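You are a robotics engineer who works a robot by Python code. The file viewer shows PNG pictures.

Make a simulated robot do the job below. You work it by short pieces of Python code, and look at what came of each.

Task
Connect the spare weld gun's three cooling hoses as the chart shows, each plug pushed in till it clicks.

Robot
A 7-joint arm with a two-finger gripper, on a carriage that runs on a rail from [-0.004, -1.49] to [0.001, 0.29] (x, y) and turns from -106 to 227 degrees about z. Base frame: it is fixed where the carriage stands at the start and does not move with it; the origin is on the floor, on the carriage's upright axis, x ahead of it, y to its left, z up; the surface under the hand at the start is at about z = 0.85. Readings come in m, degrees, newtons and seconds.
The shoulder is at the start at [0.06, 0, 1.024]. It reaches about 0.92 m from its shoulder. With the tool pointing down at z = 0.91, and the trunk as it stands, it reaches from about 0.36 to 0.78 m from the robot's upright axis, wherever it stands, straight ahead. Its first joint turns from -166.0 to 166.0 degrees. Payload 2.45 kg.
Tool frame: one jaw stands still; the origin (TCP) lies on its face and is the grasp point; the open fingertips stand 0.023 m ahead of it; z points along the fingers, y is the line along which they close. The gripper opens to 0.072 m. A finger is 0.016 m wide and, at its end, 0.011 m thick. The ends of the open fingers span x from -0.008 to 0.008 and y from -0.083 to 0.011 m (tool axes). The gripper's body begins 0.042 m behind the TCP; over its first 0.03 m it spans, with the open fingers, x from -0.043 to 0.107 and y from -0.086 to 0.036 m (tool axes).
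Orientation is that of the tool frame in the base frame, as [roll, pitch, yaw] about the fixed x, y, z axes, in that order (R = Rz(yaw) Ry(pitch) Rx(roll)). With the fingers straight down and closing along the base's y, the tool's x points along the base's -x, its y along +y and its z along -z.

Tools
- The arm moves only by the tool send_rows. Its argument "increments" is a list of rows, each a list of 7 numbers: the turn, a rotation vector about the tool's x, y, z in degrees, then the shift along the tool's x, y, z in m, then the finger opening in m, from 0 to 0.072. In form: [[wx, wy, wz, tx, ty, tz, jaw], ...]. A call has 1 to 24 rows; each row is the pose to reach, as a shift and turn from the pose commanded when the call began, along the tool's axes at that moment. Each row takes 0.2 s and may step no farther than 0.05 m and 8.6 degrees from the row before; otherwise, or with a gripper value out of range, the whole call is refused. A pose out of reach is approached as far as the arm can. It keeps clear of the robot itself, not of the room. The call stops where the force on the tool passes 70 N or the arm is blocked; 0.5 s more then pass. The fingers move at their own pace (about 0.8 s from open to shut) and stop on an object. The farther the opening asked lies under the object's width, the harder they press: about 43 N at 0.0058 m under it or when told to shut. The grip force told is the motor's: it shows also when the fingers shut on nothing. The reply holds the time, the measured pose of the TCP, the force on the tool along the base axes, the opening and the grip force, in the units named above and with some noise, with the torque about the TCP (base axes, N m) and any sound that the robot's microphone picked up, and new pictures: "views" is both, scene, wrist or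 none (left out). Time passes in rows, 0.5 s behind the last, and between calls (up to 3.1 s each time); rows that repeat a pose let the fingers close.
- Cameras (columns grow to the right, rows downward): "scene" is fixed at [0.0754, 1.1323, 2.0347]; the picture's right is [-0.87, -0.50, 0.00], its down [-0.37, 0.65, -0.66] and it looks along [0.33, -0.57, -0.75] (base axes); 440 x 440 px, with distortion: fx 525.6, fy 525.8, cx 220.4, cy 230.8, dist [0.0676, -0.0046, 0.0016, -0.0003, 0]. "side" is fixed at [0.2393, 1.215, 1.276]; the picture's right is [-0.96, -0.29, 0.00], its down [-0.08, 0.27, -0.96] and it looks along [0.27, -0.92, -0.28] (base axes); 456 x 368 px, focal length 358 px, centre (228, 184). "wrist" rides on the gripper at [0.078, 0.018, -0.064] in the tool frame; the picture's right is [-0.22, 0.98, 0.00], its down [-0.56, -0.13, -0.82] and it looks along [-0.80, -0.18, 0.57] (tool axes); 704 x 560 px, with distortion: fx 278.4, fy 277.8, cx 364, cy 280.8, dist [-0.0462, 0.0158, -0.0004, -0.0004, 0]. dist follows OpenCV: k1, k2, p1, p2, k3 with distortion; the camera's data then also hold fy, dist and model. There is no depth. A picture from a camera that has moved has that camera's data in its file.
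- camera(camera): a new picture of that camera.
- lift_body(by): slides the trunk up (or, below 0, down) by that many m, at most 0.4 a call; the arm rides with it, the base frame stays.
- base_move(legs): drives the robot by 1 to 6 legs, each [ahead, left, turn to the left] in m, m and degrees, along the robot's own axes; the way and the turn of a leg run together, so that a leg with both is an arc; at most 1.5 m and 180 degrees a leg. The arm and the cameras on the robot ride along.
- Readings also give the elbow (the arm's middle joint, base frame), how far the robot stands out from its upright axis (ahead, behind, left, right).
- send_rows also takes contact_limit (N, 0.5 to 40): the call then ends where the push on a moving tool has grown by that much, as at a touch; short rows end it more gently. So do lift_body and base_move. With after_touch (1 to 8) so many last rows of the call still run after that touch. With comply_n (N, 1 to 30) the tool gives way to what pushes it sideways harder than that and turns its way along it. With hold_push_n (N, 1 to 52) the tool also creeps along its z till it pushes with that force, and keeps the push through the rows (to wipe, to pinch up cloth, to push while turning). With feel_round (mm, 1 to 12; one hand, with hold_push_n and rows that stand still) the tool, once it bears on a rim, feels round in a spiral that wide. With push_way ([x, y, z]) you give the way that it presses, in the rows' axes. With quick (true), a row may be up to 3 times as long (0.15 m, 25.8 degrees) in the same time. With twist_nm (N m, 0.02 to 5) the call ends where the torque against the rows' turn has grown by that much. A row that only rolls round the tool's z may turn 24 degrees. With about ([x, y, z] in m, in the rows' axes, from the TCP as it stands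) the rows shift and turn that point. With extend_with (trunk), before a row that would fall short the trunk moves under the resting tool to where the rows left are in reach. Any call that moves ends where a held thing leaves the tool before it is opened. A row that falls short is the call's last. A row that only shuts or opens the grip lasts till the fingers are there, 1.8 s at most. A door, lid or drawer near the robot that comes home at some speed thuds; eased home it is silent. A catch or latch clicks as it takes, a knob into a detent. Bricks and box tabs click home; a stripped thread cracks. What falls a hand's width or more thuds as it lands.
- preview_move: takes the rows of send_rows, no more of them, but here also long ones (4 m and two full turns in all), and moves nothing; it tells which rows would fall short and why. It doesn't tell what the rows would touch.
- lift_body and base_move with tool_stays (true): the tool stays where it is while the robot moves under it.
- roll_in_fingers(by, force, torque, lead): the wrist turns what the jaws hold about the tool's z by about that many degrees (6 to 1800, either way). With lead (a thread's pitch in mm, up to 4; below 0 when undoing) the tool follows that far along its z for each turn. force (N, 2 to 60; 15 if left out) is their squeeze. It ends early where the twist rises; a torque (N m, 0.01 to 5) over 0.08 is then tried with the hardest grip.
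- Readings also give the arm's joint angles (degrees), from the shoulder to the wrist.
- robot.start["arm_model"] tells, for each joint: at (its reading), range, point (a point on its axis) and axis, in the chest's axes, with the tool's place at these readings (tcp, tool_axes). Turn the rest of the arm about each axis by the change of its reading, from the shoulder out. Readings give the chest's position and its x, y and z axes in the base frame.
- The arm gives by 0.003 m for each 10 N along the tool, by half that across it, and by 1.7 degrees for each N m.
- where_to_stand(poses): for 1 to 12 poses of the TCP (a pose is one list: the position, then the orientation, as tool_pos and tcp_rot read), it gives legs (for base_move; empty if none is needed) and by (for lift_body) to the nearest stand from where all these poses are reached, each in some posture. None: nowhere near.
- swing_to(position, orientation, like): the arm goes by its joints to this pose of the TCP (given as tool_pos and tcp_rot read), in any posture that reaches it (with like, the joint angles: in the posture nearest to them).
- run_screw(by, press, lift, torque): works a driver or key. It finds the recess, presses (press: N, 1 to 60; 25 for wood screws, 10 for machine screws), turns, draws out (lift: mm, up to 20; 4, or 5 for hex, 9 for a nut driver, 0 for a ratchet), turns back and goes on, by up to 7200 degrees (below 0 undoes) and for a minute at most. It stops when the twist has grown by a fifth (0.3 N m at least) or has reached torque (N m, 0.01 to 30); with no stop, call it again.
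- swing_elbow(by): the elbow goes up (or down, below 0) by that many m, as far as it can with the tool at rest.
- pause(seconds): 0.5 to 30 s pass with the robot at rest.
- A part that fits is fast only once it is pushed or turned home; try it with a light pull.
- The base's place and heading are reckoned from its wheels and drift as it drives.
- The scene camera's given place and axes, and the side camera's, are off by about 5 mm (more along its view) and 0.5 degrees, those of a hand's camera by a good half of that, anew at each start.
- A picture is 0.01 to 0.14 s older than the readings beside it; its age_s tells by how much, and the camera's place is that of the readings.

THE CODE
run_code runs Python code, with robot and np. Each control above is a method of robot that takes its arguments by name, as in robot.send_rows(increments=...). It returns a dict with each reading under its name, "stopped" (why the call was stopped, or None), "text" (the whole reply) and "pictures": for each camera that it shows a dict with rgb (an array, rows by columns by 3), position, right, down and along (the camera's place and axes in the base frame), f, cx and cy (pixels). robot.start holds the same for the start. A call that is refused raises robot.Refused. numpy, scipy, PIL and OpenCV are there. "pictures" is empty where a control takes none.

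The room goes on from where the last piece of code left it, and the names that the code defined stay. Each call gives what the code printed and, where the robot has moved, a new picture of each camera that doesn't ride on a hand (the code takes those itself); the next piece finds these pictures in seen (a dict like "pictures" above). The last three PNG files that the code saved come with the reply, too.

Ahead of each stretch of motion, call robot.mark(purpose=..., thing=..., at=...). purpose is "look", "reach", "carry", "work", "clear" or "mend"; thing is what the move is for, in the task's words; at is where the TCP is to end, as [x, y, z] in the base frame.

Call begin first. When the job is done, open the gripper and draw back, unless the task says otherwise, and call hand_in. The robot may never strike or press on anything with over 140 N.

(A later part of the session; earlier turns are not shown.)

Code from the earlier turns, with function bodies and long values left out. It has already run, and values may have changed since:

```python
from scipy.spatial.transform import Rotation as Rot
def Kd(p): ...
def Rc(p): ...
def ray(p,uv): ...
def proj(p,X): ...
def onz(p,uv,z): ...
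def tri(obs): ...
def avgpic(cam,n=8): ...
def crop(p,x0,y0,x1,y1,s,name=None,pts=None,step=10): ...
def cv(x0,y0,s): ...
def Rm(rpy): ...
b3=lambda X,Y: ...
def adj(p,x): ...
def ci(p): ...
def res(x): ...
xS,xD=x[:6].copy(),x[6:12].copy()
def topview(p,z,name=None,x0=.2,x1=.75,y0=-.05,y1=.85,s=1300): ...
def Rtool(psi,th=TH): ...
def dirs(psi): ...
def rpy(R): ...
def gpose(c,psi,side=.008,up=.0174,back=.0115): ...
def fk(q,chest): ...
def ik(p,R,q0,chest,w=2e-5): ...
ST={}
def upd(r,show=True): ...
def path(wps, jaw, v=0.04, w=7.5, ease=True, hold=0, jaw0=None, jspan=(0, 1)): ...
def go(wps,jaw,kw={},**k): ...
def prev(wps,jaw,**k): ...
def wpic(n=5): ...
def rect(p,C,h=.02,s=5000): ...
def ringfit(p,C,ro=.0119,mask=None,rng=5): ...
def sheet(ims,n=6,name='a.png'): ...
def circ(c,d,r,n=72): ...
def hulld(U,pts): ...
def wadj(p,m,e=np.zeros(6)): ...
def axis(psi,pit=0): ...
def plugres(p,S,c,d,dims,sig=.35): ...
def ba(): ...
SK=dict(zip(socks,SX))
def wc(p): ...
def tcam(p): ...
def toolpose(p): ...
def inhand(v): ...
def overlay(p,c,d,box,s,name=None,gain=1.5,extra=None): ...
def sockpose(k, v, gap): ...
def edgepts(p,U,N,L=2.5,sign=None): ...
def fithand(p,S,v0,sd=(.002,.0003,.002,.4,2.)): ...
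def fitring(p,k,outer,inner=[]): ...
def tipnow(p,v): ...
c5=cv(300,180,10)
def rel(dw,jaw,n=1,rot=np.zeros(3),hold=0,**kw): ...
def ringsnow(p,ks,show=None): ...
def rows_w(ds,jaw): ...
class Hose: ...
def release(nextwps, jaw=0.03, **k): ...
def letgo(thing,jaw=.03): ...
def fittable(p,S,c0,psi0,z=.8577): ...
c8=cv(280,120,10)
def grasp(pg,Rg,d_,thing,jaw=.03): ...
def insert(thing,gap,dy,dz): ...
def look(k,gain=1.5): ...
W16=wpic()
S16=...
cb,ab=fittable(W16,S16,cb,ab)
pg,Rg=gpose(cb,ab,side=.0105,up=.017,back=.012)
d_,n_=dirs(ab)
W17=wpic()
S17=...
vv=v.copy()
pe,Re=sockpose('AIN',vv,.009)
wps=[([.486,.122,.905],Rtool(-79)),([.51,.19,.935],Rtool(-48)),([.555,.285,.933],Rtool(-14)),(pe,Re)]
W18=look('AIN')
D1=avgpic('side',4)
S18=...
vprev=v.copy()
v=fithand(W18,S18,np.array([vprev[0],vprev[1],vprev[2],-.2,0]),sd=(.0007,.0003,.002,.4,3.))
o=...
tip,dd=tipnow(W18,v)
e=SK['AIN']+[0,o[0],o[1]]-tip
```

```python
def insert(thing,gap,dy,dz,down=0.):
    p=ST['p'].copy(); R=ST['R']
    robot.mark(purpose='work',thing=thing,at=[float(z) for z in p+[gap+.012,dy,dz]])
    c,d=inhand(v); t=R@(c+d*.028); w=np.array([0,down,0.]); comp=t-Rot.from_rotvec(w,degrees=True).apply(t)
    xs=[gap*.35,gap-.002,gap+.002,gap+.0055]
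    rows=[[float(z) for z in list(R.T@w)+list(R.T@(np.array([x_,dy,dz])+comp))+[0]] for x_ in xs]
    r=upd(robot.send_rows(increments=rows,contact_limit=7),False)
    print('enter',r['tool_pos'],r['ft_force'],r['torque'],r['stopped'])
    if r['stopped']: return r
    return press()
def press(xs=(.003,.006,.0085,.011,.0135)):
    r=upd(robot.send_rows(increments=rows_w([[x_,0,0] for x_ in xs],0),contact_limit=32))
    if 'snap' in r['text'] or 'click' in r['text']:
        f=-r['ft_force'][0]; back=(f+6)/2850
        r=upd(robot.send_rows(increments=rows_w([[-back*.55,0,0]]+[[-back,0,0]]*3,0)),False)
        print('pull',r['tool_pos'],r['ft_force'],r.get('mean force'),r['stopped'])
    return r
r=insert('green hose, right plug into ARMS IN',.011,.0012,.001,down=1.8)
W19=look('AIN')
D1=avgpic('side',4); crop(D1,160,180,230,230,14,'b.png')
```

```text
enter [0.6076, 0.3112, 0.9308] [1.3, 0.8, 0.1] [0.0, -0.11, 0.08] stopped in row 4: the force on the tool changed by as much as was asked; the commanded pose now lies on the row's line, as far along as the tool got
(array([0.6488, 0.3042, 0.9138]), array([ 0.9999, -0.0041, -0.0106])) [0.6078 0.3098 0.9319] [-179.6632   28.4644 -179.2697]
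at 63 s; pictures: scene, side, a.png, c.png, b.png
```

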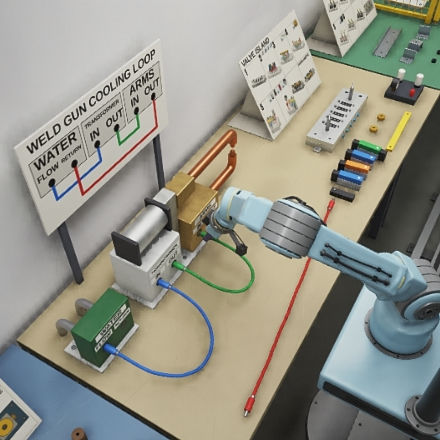

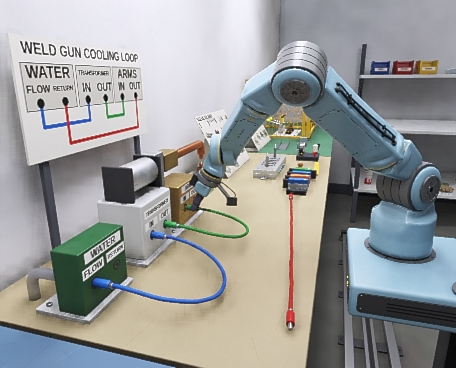

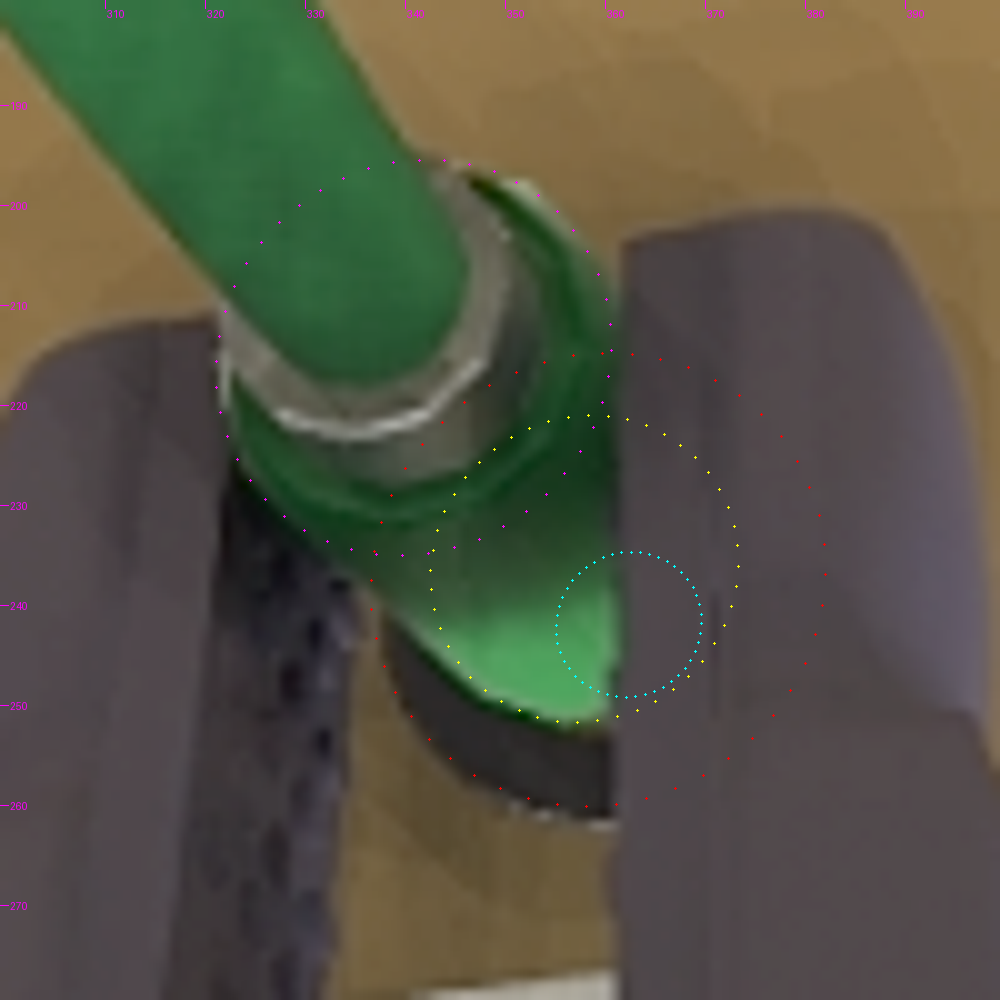

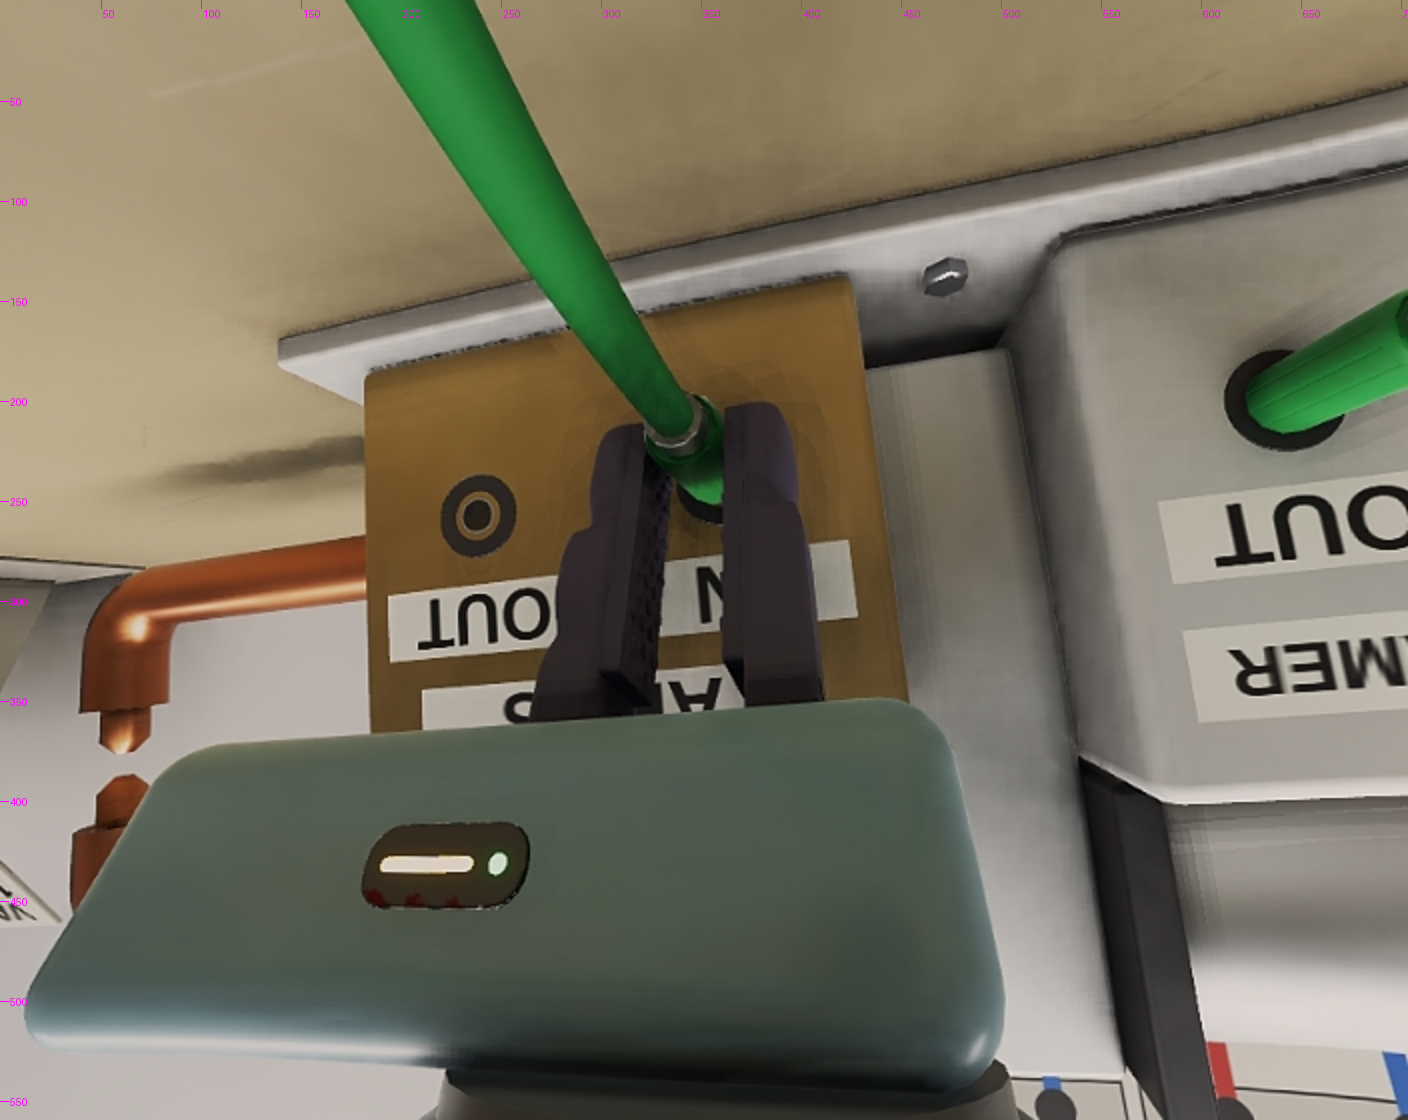

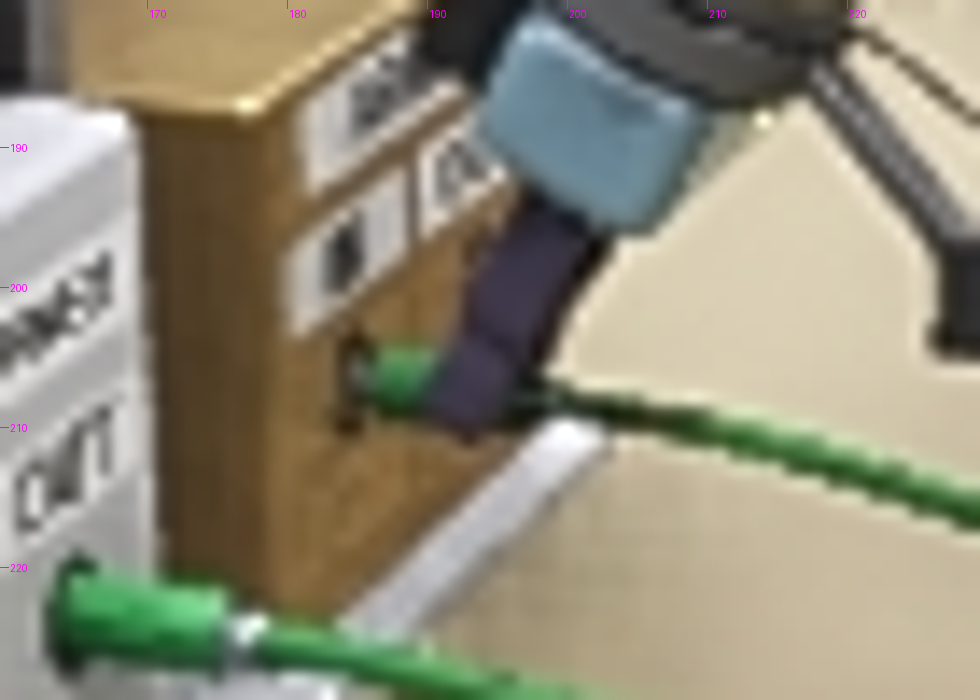

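```python
r=press((.003,.006,.009,.0115,.0135,.0155))
W19=look('AIN')
D1=avgpic('side',4); crop(D1,160,180,230,230,14,'b.png')
```

```text
t: 64.7
tool_pos: [0.6159, 0.3107, 0.9298]
tcp_rot: [-179.8, 27.8, -179.6]
ft_force: [-19.6, 1.7, 0.9]
torque: [-0.01, 0.18, -0.03]
grip_width: 0.014
grasp_force: 42.6
joint angles: [-42.3, 49.5, -57.7, 112.0, 78.1, 42.2, -81.5]
elbow: [0.3233, 0.4798, 1.2773]
joints allow a turn about the tool's z of: [260.0, -240.0]
trunk travel left (down, up): [-0.51, 0.08]
robot x, y, heading: [0.0007, 0.2844, -0.0]
stands out: [0.633, 0.228, 0.274, 1.986]
chest position: [0.0, 0.286, 1.0276]
chest axes: [[1.0, -0.0016, 0.0016], [0.0016, 1.0, -0.0001], [-0.0016, 0.0001, 1.0]]
heard: snap
pull [0.6158, 0.3104, 0.9309] [4.4, 1.4, 0.5] [4.7, 2.0, 1.19] None
(array([0.6563, 0.3037, 0.9129]), array([ 1.   , -0.003, -0.009])) [0.6153 0.3093 0.9309] [-179.7449   28.5598 -179.2478]
at 66 s; pictures: scene, side, a.png, c.png, b.png
```

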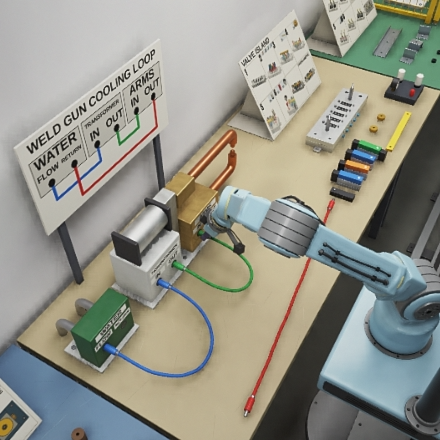

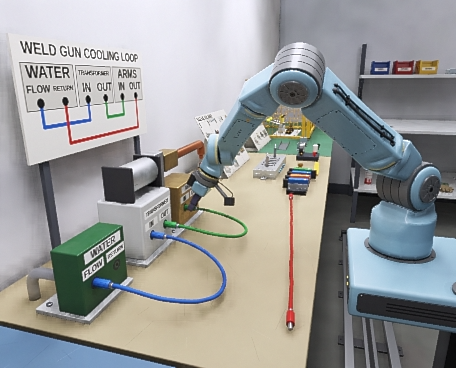

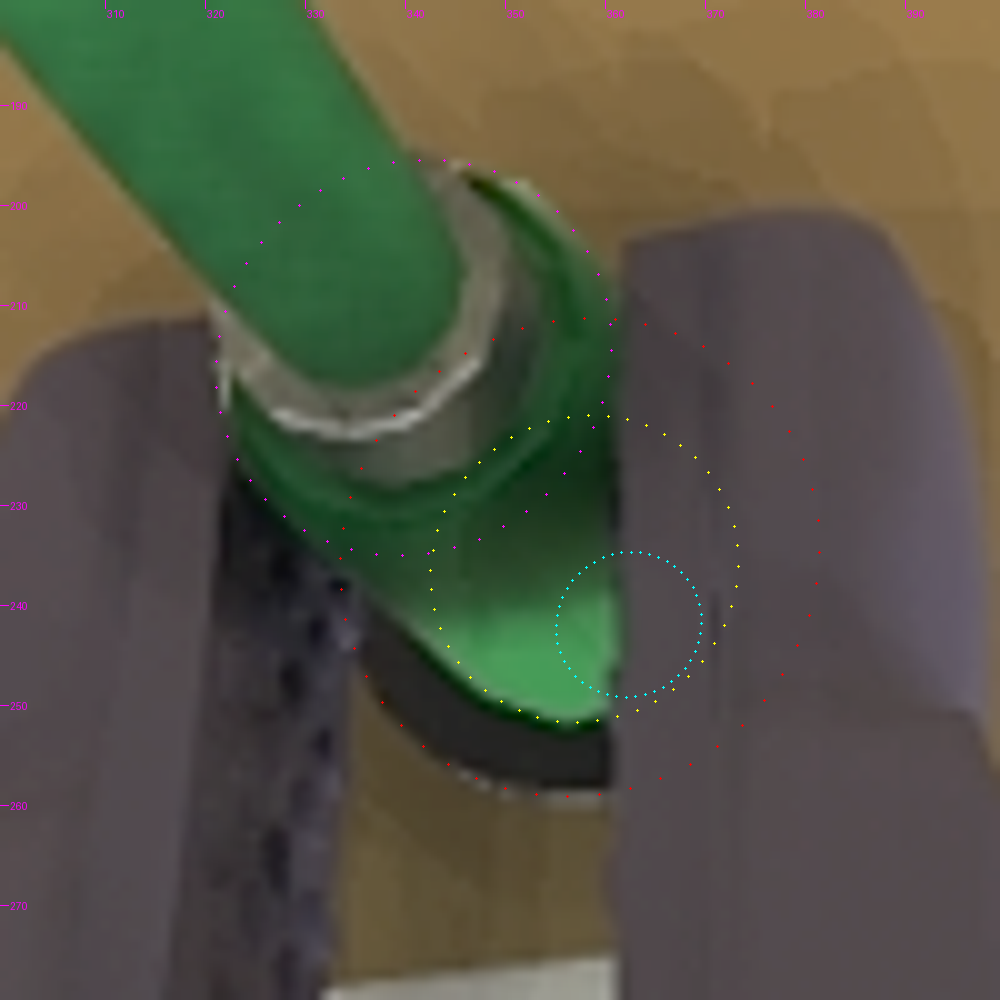

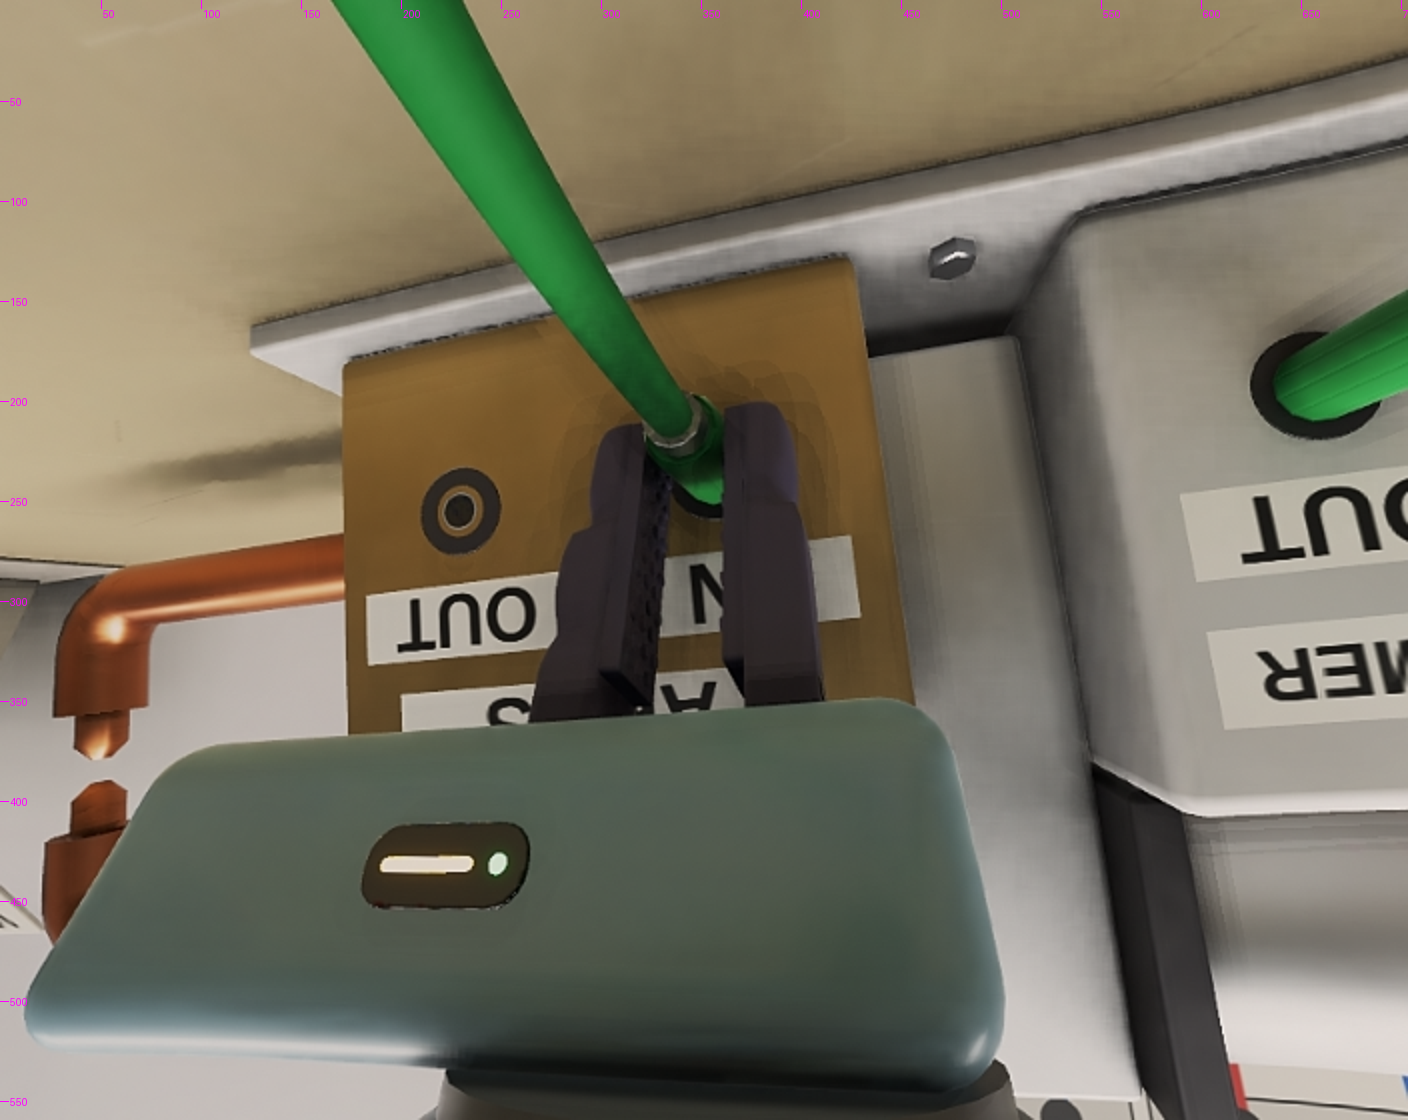

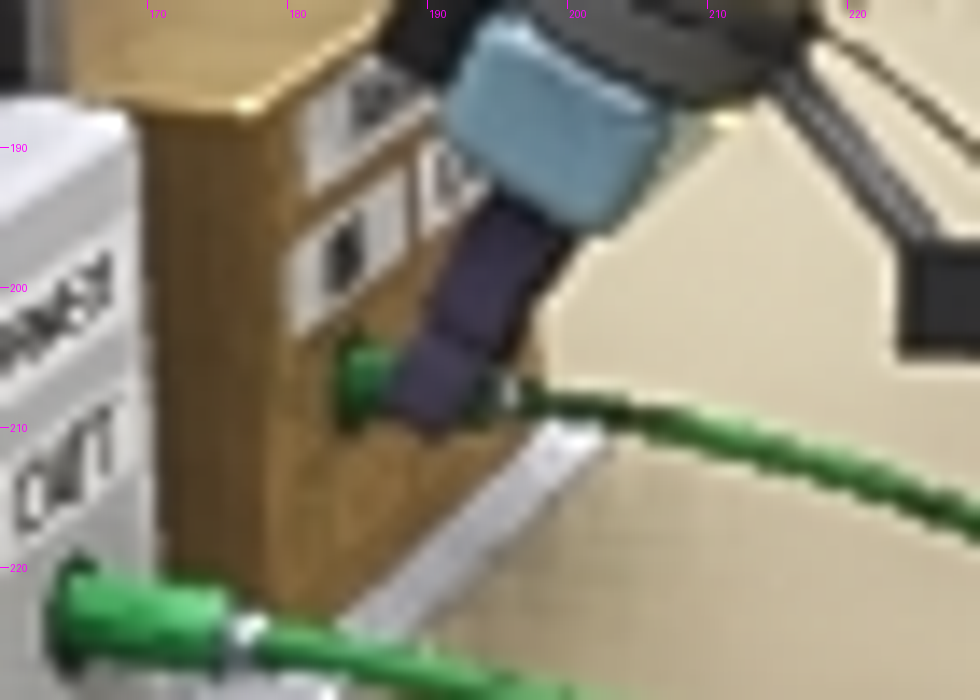

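```python
cb=np.array([.2905,.657,.8577]); ab=96
pg,Rg=gpose(cb,ab,side=.0105,up=.017,back=.0115); d_,n_=dirs(ab); pre=pg-.012*d_+[0,0,.033]
wps=[([.52,.40,.982],Rtool(28)),([.35,.575,.955],Rtool(78)),(pre,Rg)]
prev([(ST['p']+[-.01,.004,.028],ST['R'])]+wps+[(pg,Rg)],.028,v=.04)
q=np.array(ST['r']['joint angles']); ch=np.array(ST['r']['chest position'])
rows=path([(ST['p']+[-.01,.004,.028],ST['R'])]+wps+[(pg,Rg)],.028)
for row in rows:
    q,e=ik(ST['p']+ST['R']@row[3:6],ST['R']@Rot.from_rotvec(row[:3],degrees=True).as_matrix(),q,ch); print(q.round(0),round(e,4))
```

```text
16 every row is in reach
[-44.  46. -60. 113.  75.  42. -80.] 0.0
[-46.  42. -59. 116.  75.  42. -87.] 0.0
[-48.  38. -58. 120.  76.  41. -94.] 0.0
[ -51.   34.  -57.  124.   77.   41. -101.] 0.0
[ -54.   31.  -56.  127.   78.   40. -107.] 0.0
[ -56.   29.  -54.  129.   79.   40. -113.] 0.0
[ -59.   27.  -52.  132.   79.   40. -118.] 0.0
[ -61.   25.  -50.  134.   80.   40. -122.] 0.0
[ -64.   24.  -48.  135.   80.   40. -127.] 0.0
[ -66.   24.  -45.  136.   81.   40. -131.] 0.0
[ -68.   24.  -43.  137.   81.   40. -134.] 0.0
[ -70.   25.  -40.  137.   82.   41. -138.] 0.0
[ -73.   26.  -37.  138.   85.   42. -143.] 0.0
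[ -75.   29.  -34.  138.   89.   43. -150.] 0.0
[ -75.   35.  -32.  136.   92.   46. -157.] 0.0
[ -75.   38.  -32.  136.   96.   48. -160.] 0.0
at 66 s; pictures: scene, side
```

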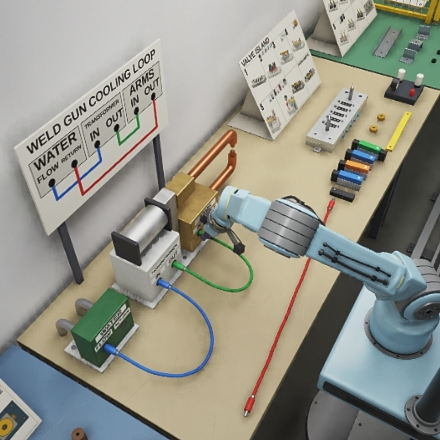

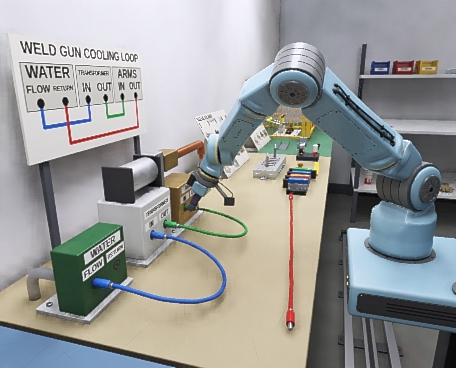

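```python
r=letgo('green hose, right plug',.028); print(r['tool_pos'],r['ft_force'],r['grip_width'],r['stopped'])
robot.mark(purpose='reach',thing='red hose, left plug',at=list(pg))
r=go(wps,.028,v=.037)
W20=wpic(); crop(W20,0,0,704,560,2,'a.png',step=50)
overlay(wc(W20),cb,axis(ab),(280,120,380,220),10,'b.png',gain=1.1)
```

```text
[0.6047, 0.3125, 0.9589] [0.1, 0.3, 0.3] 0.0279 None
15 rows
t: 71.1
tool_pos: [0.2814, 0.6332, 0.908]
tcp_rot: [179.7, 30.3, -83.8]
ft_force: [1.0, -0.4, 0.3]
torque: [0.0, 0.0, 0.0]
grip_width: 0.0279
grasp_force: 0.1
joint angles: [-74.4, 31.7, -32.1, 137.1, 89.3, 45.1, -154.6]
elbow: [0.1479, 0.5123, 1.3531]
joints allow a turn about the tool's z of: [320.0, -10.0]
trunk travel left (down, up): [-0.51, 0.08]
robot x, y, heading: [0.0007, 0.2845, -0.0]
stands out: [0.363, 0.228, 0.37, 1.986]
chest position: [0.0007, 0.2862, 1.0266]
chest axes: [[1.0, -0.0016, -0.0002], [0.0016, 1.0, 0.0002], [0.0002, -0.0002, 1.0]]
at 71 s; pictures: scene, side, a.png, b.png
```

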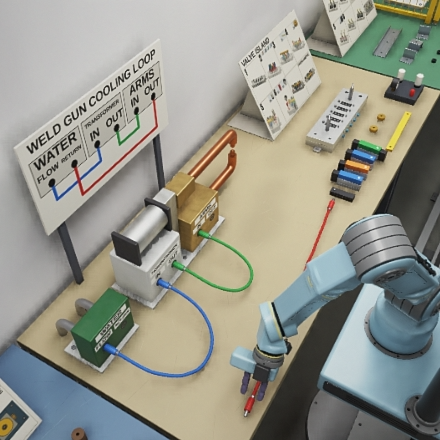

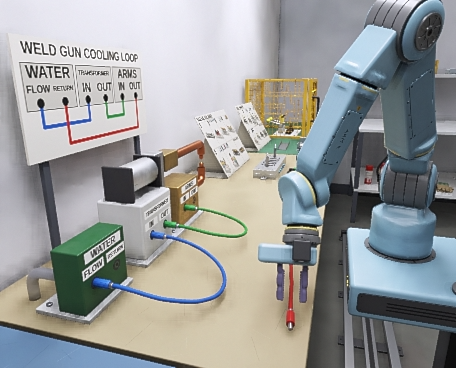

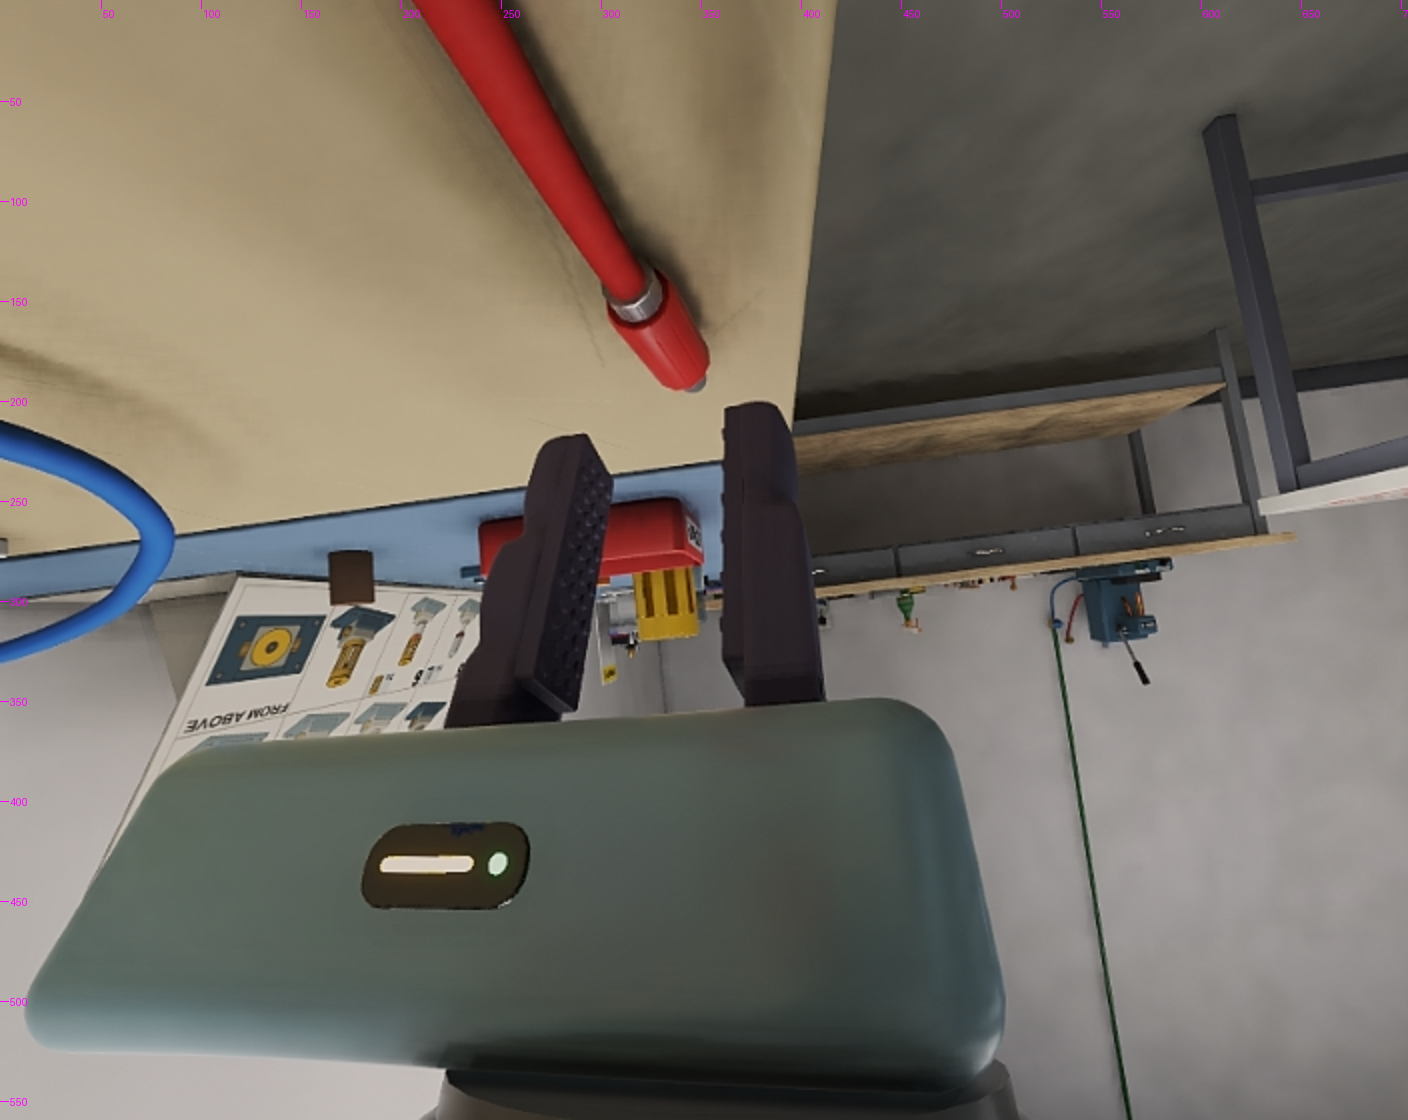

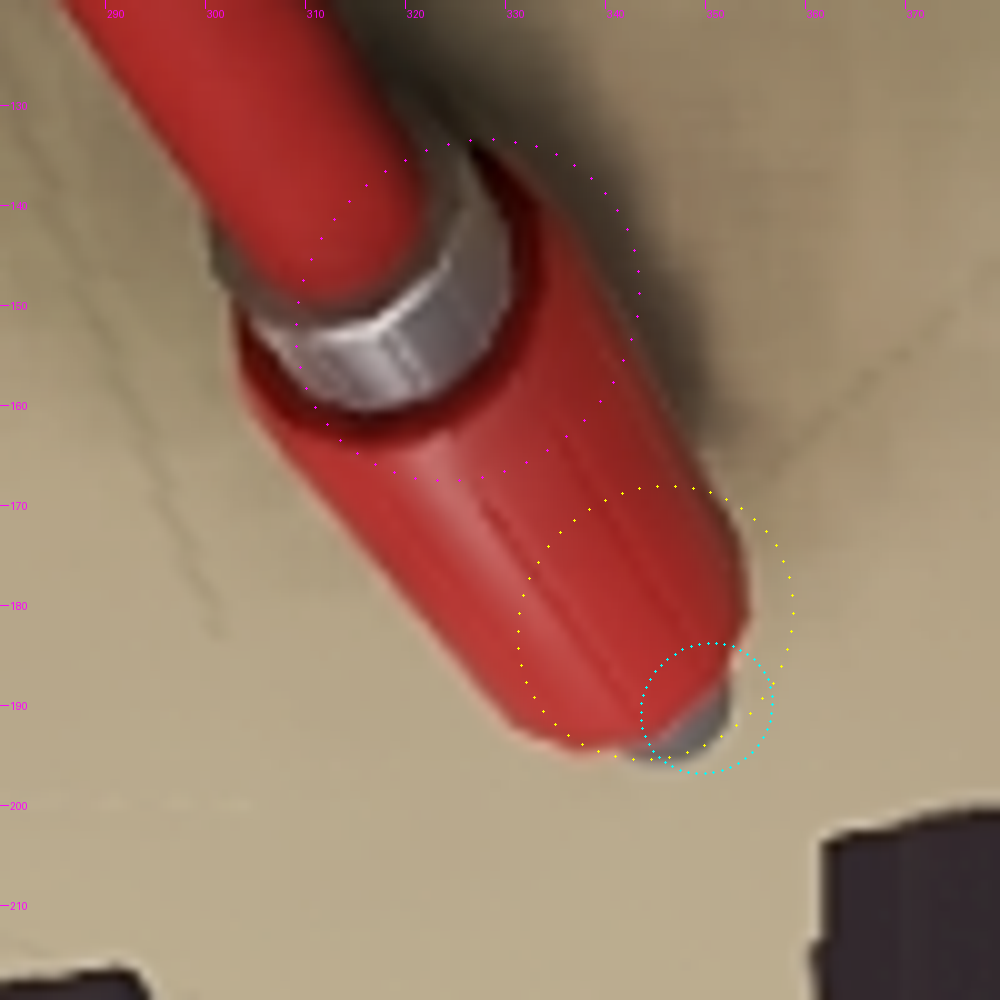

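```python
S20=dict(body=[c8(*q) for q in [(235,340),(245,402),(310,485),(380,570),(450,652),(515,727),(580,756),(650,740),(720,680),(750,600),(738,525),(690,435),(630,325),(575,222),(520,168)]],tip=[c8(*q) for q in [(670,766),(712,748),(732,700)]])
cb,ab=fittable(W20,S20,cb,ab); cb[2]=.8577
pg,Rg=gpose(cb,ab,side=.0105,up=.0165,back=.011); d_,n_=dirs(ab); print(pg)
r=grasp(pg,Rg,d_,'red hose, left plug',.028)
W21=wpic(); overlay(tcam(W21),*inhand(v),(300,180,400,280),10,'a.png')
```

```text
plug [0.2927 0.6546 0.8581] 96.47341924454375 18.824409558665955
[0.2835 0.6425 0.8742]
[0.2831, 0.6425, 0.874] [0.5, 0.2, -0.5] None
t: 73.8
tool_pos: [0.2832, 0.6424, 0.874]
tcp_rot: [179.9, 29.9, -83.7]
ft_force: [0.2, 0.1, 0.1]
mean force: [-0.03, 0.04, 0.15]
torque: [0.04, -0.01, 0.01]
grip_width: 0.014
grasp_force: 43.1
joint angles: [-73.8, 37.7, -30.7, 135.9, 95.5, 47.4, -160.8]
elbow: [0.1557, 0.5436, 1.3285]
joints allow a turn about the tool's z of: [360.0, -10.0]
trunk travel left (down, up): [-0.51, 0.08]
robot x, y, heading: [0.0007, 0.2845, -0.0]
stands out: [0.366, 0.228, 0.377, 1.986]
chest position: [0.0005, 0.2864, 1.0265]
chest axes: [[1.0, -0.0016, 0.0], [0.0016, 1.0, 0.0], [0.0, 0.0, 1.0]]
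at 74 s; pictures: scene, side, a.png
```

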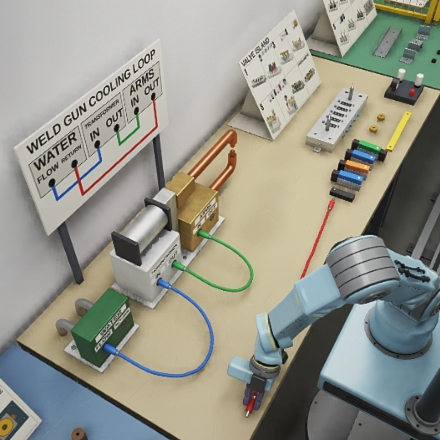

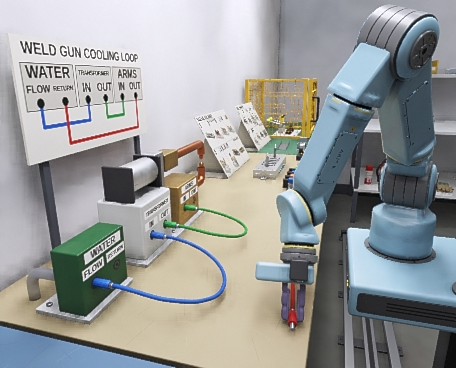

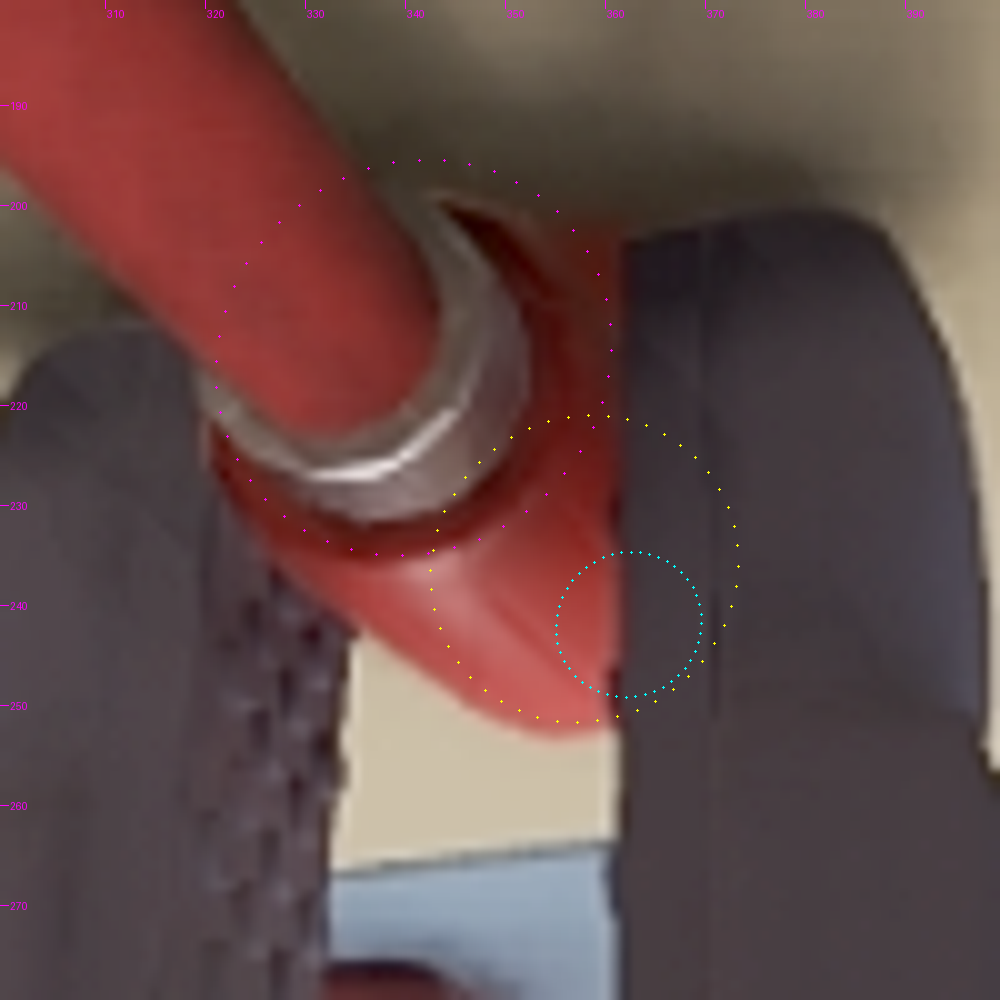

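```python
S21=dict(body=[c5(*q) for q in [(205,430),(215,485),(270,560),(360,637),(430,680),(500,722),(550,740),(600,733),(440,190),(490,200),(535,228)]])
v=fithand(W21,S21,np.array([.011,-.0056,-.016,-.3,0]))
SK['RET']=np.array([.6450,.6538,.9125])
vv=v.copy(); vv[3]=0; vv[4]=0
pe,Re=sockpose('RET',vv,.009); print(pe)
wps=[([.287,.652,.91],Rtool(93)),([.37,.675,.98],Rtool(66)),([.495,.668,.975],Rtool(25)),([.572,.661,.938],Rtool(4)),(pe,Re)]
prev(wps,0)
robot.mark(purpose='carry',thing='red hose, left plug to WATER RETURN',at=list(pe))
r=go(wps,0,v=.03,w=6.5,hold=1)
W22=look('RET')
D1=avgpic('side',4); crop(D1,70,170,320,330,5,'b.png')
```

```text
inhand [ 10.4262  -5.3731 -15.6037  -0.9586  -0.858 ] +- [0.655  0.2228 0.2294 0.4581 0.4395] cost 7.718447877053095
[0.5976 0.6592 0.9281]
15 every row is in reach
18 rows
t: 77.7
tool_pos: [0.5963, 0.6571, 0.93]
tcp_rot: [179.8, 30.5, 179.9]
ft_force: [1.1, -0.7, -0.5]
torque: [-0.02, -0.02, 0.07]
grip_width: 0.014
grasp_force: 42.5
joint angles: [-75.4, 66.5, -68.2, 87.7, 54.7, 47.4, -17.5]
elbow: [0.1941, 0.6403, 1.1788]
joints allow a turn about the tool's z of: [210.0, -240.0]
trunk travel left (down, up): [-0.51, 0.08]
robot x, y, heading: [0.0007, 0.2844, -0.0]
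stands out: [0.614, 0.228, 0.451, 1.986]
chest position: [0.0012, 0.2862, 1.0275]
chest axes: [[1.0, -0.0016, 0.0001], [0.0016, 1.0, 0.0], [-0.0001, 0.0, 1.0]]
(array([0.6362, 0.6521, 0.9151]), array([ 0.9999, -0.0158, -0.0071])) [0.5977 0.6579 0.9308] [179.8537  30.4527 179.9799]
at 78 s; pictures: scene, side, a.png, c.png, b.png
```

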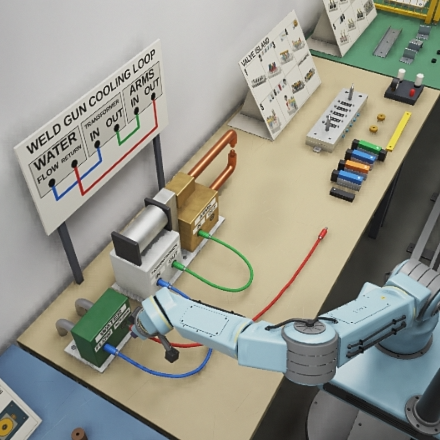

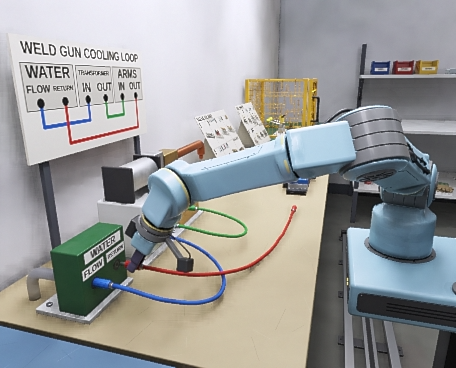

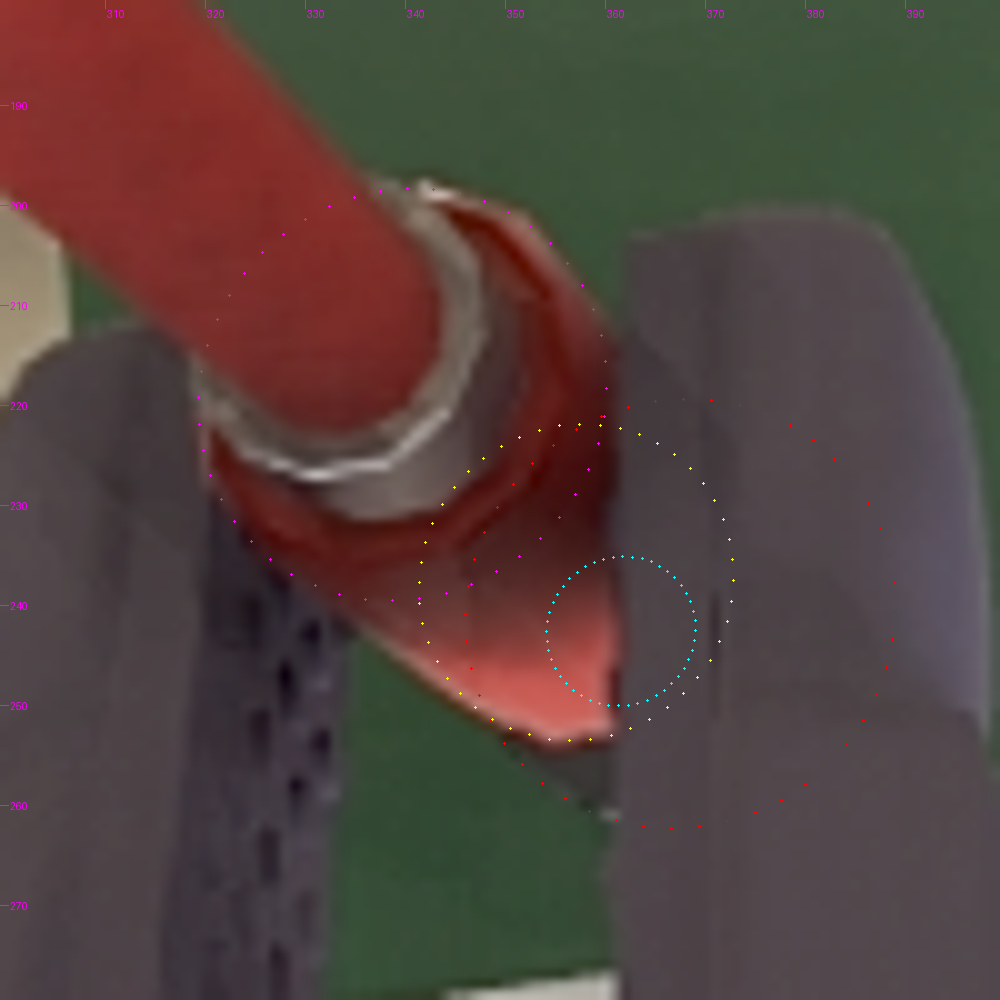

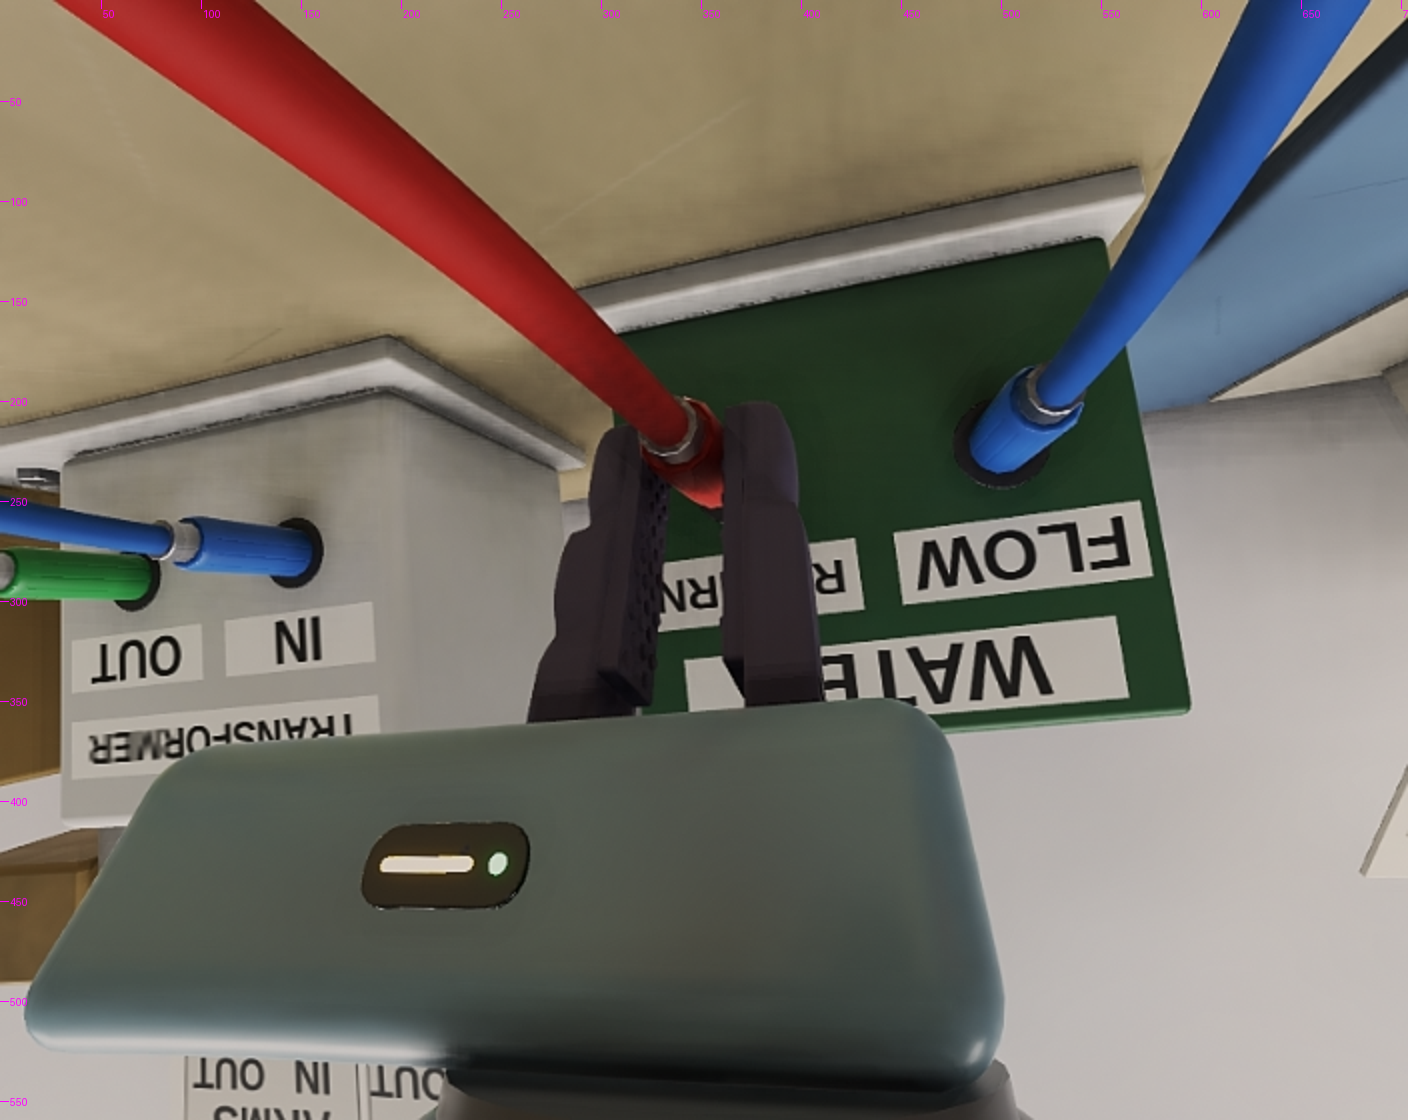

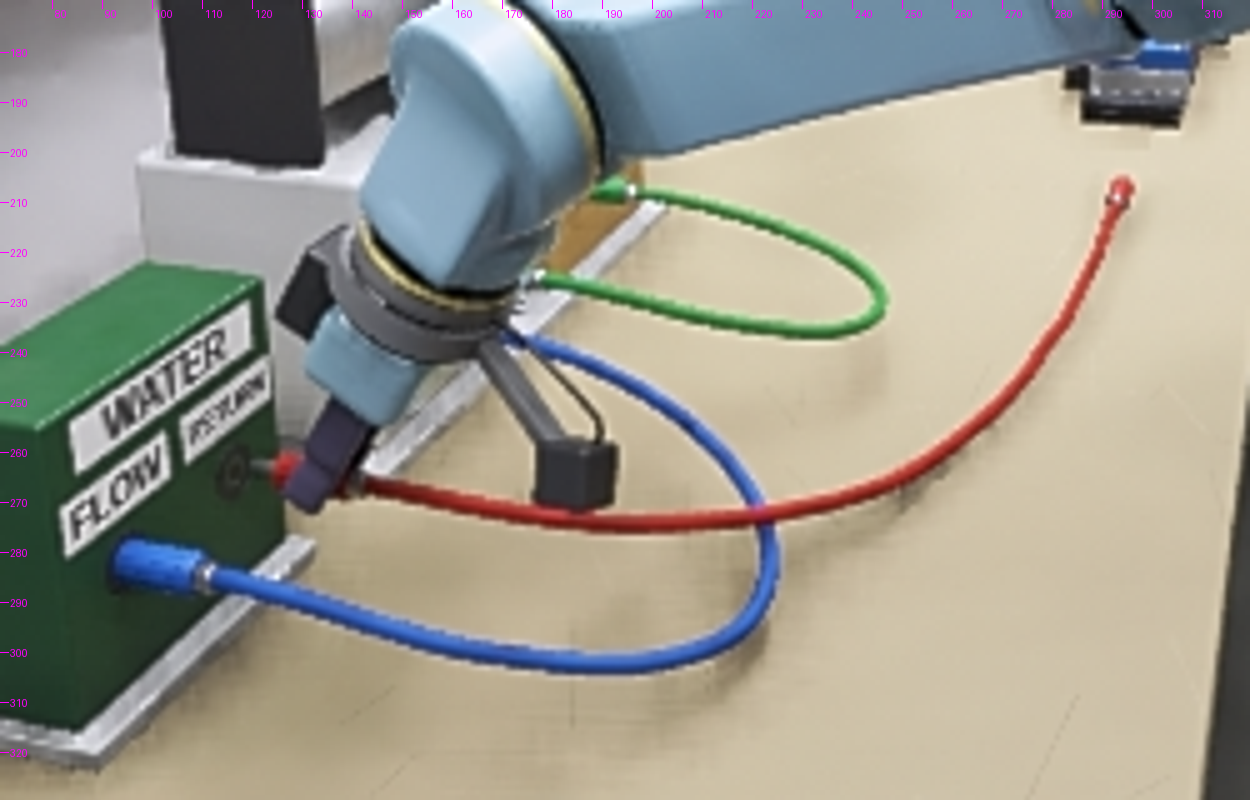

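```python
SK['FLOW']=np.array([.645,.7238,.9125])
uv,vv_,im=ringfit(wc(W22),SK['FLOW'],rng=3,mask=lambda a:(a>20)&(a<200)); print(vv_)
o=fitring(W22,'RET',[c5(*q) for q in [(505,742),(530,770),(565,797),(600,816)]])
v2=v.copy(); v2[3]=-.4
tip,dd=tipnow(W22,v2); e=SK['RET']+[0,o[0],o[1]]-tip; print(e)
r=insert('red hose, left plug into WATER RETURN',e[0],e[1]-.0001,e[2]+.0005)
W23=look('RET')
S1=avgpic('scene',4); topview(adj(S1,xS),.8601,'b.png',y0=-.15)
```

```text
[-1.078   0.2082 11.7506]
ring offset mm (y,z) [0.0929 0.0347] 0.09585408638160658
[ 0.0088  0.0015 -0.0025]
enter [0.6105, 0.659, 0.9279] [-6.5, -1.3, -0.2] [0.0, 0.08, -0.04] None
t: 80.1
tool_pos: [0.6188, 0.6594, 0.9293]
tcp_rot: [179.8, 29.8, 179.7]
ft_force: [-18.3, -2.2, -0.1]
torque: [-0.01, 0.23, -0.15]
grip_width: 0.014
grasp_force: 43.1
joint angles: [-71.8, 68.0, -67.7, 82.2, 52.5, 50.0, -15.9]
elbow: [0.2121, 0.6372, 1.1671]
joints allow a turn about the tool's z of: [200.0, -240.0]
trunk travel left (down, up): [-0.51, 0.08]
robot x, y, heading: [0.0007, 0.2845, -0.0]
stands out: [0.636, 0.228, 0.449, 1.986]
chest position: [0.0011, 0.2861, 1.0274]
chest axes: [[1.0, -0.0013, 0.0013], [0.0013, 1.0, 0.0001], [-0.0013, -0.0001, 1.0]]
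heard: snap
pull [0.617, 0.6605, 0.9277] [5.4, 1.2, 0.2] [5.25, 1.19, 1.04] None
(array([0.6572, 0.655 , 0.9139]), array([ 0.9999, -0.0118, -0.0017])) [0.6185 0.6606 0.9294] [ 179.7784   30.7614 -179.8325]
at 81 s; pictures: scene, side, a.png, c.png, b.png
```

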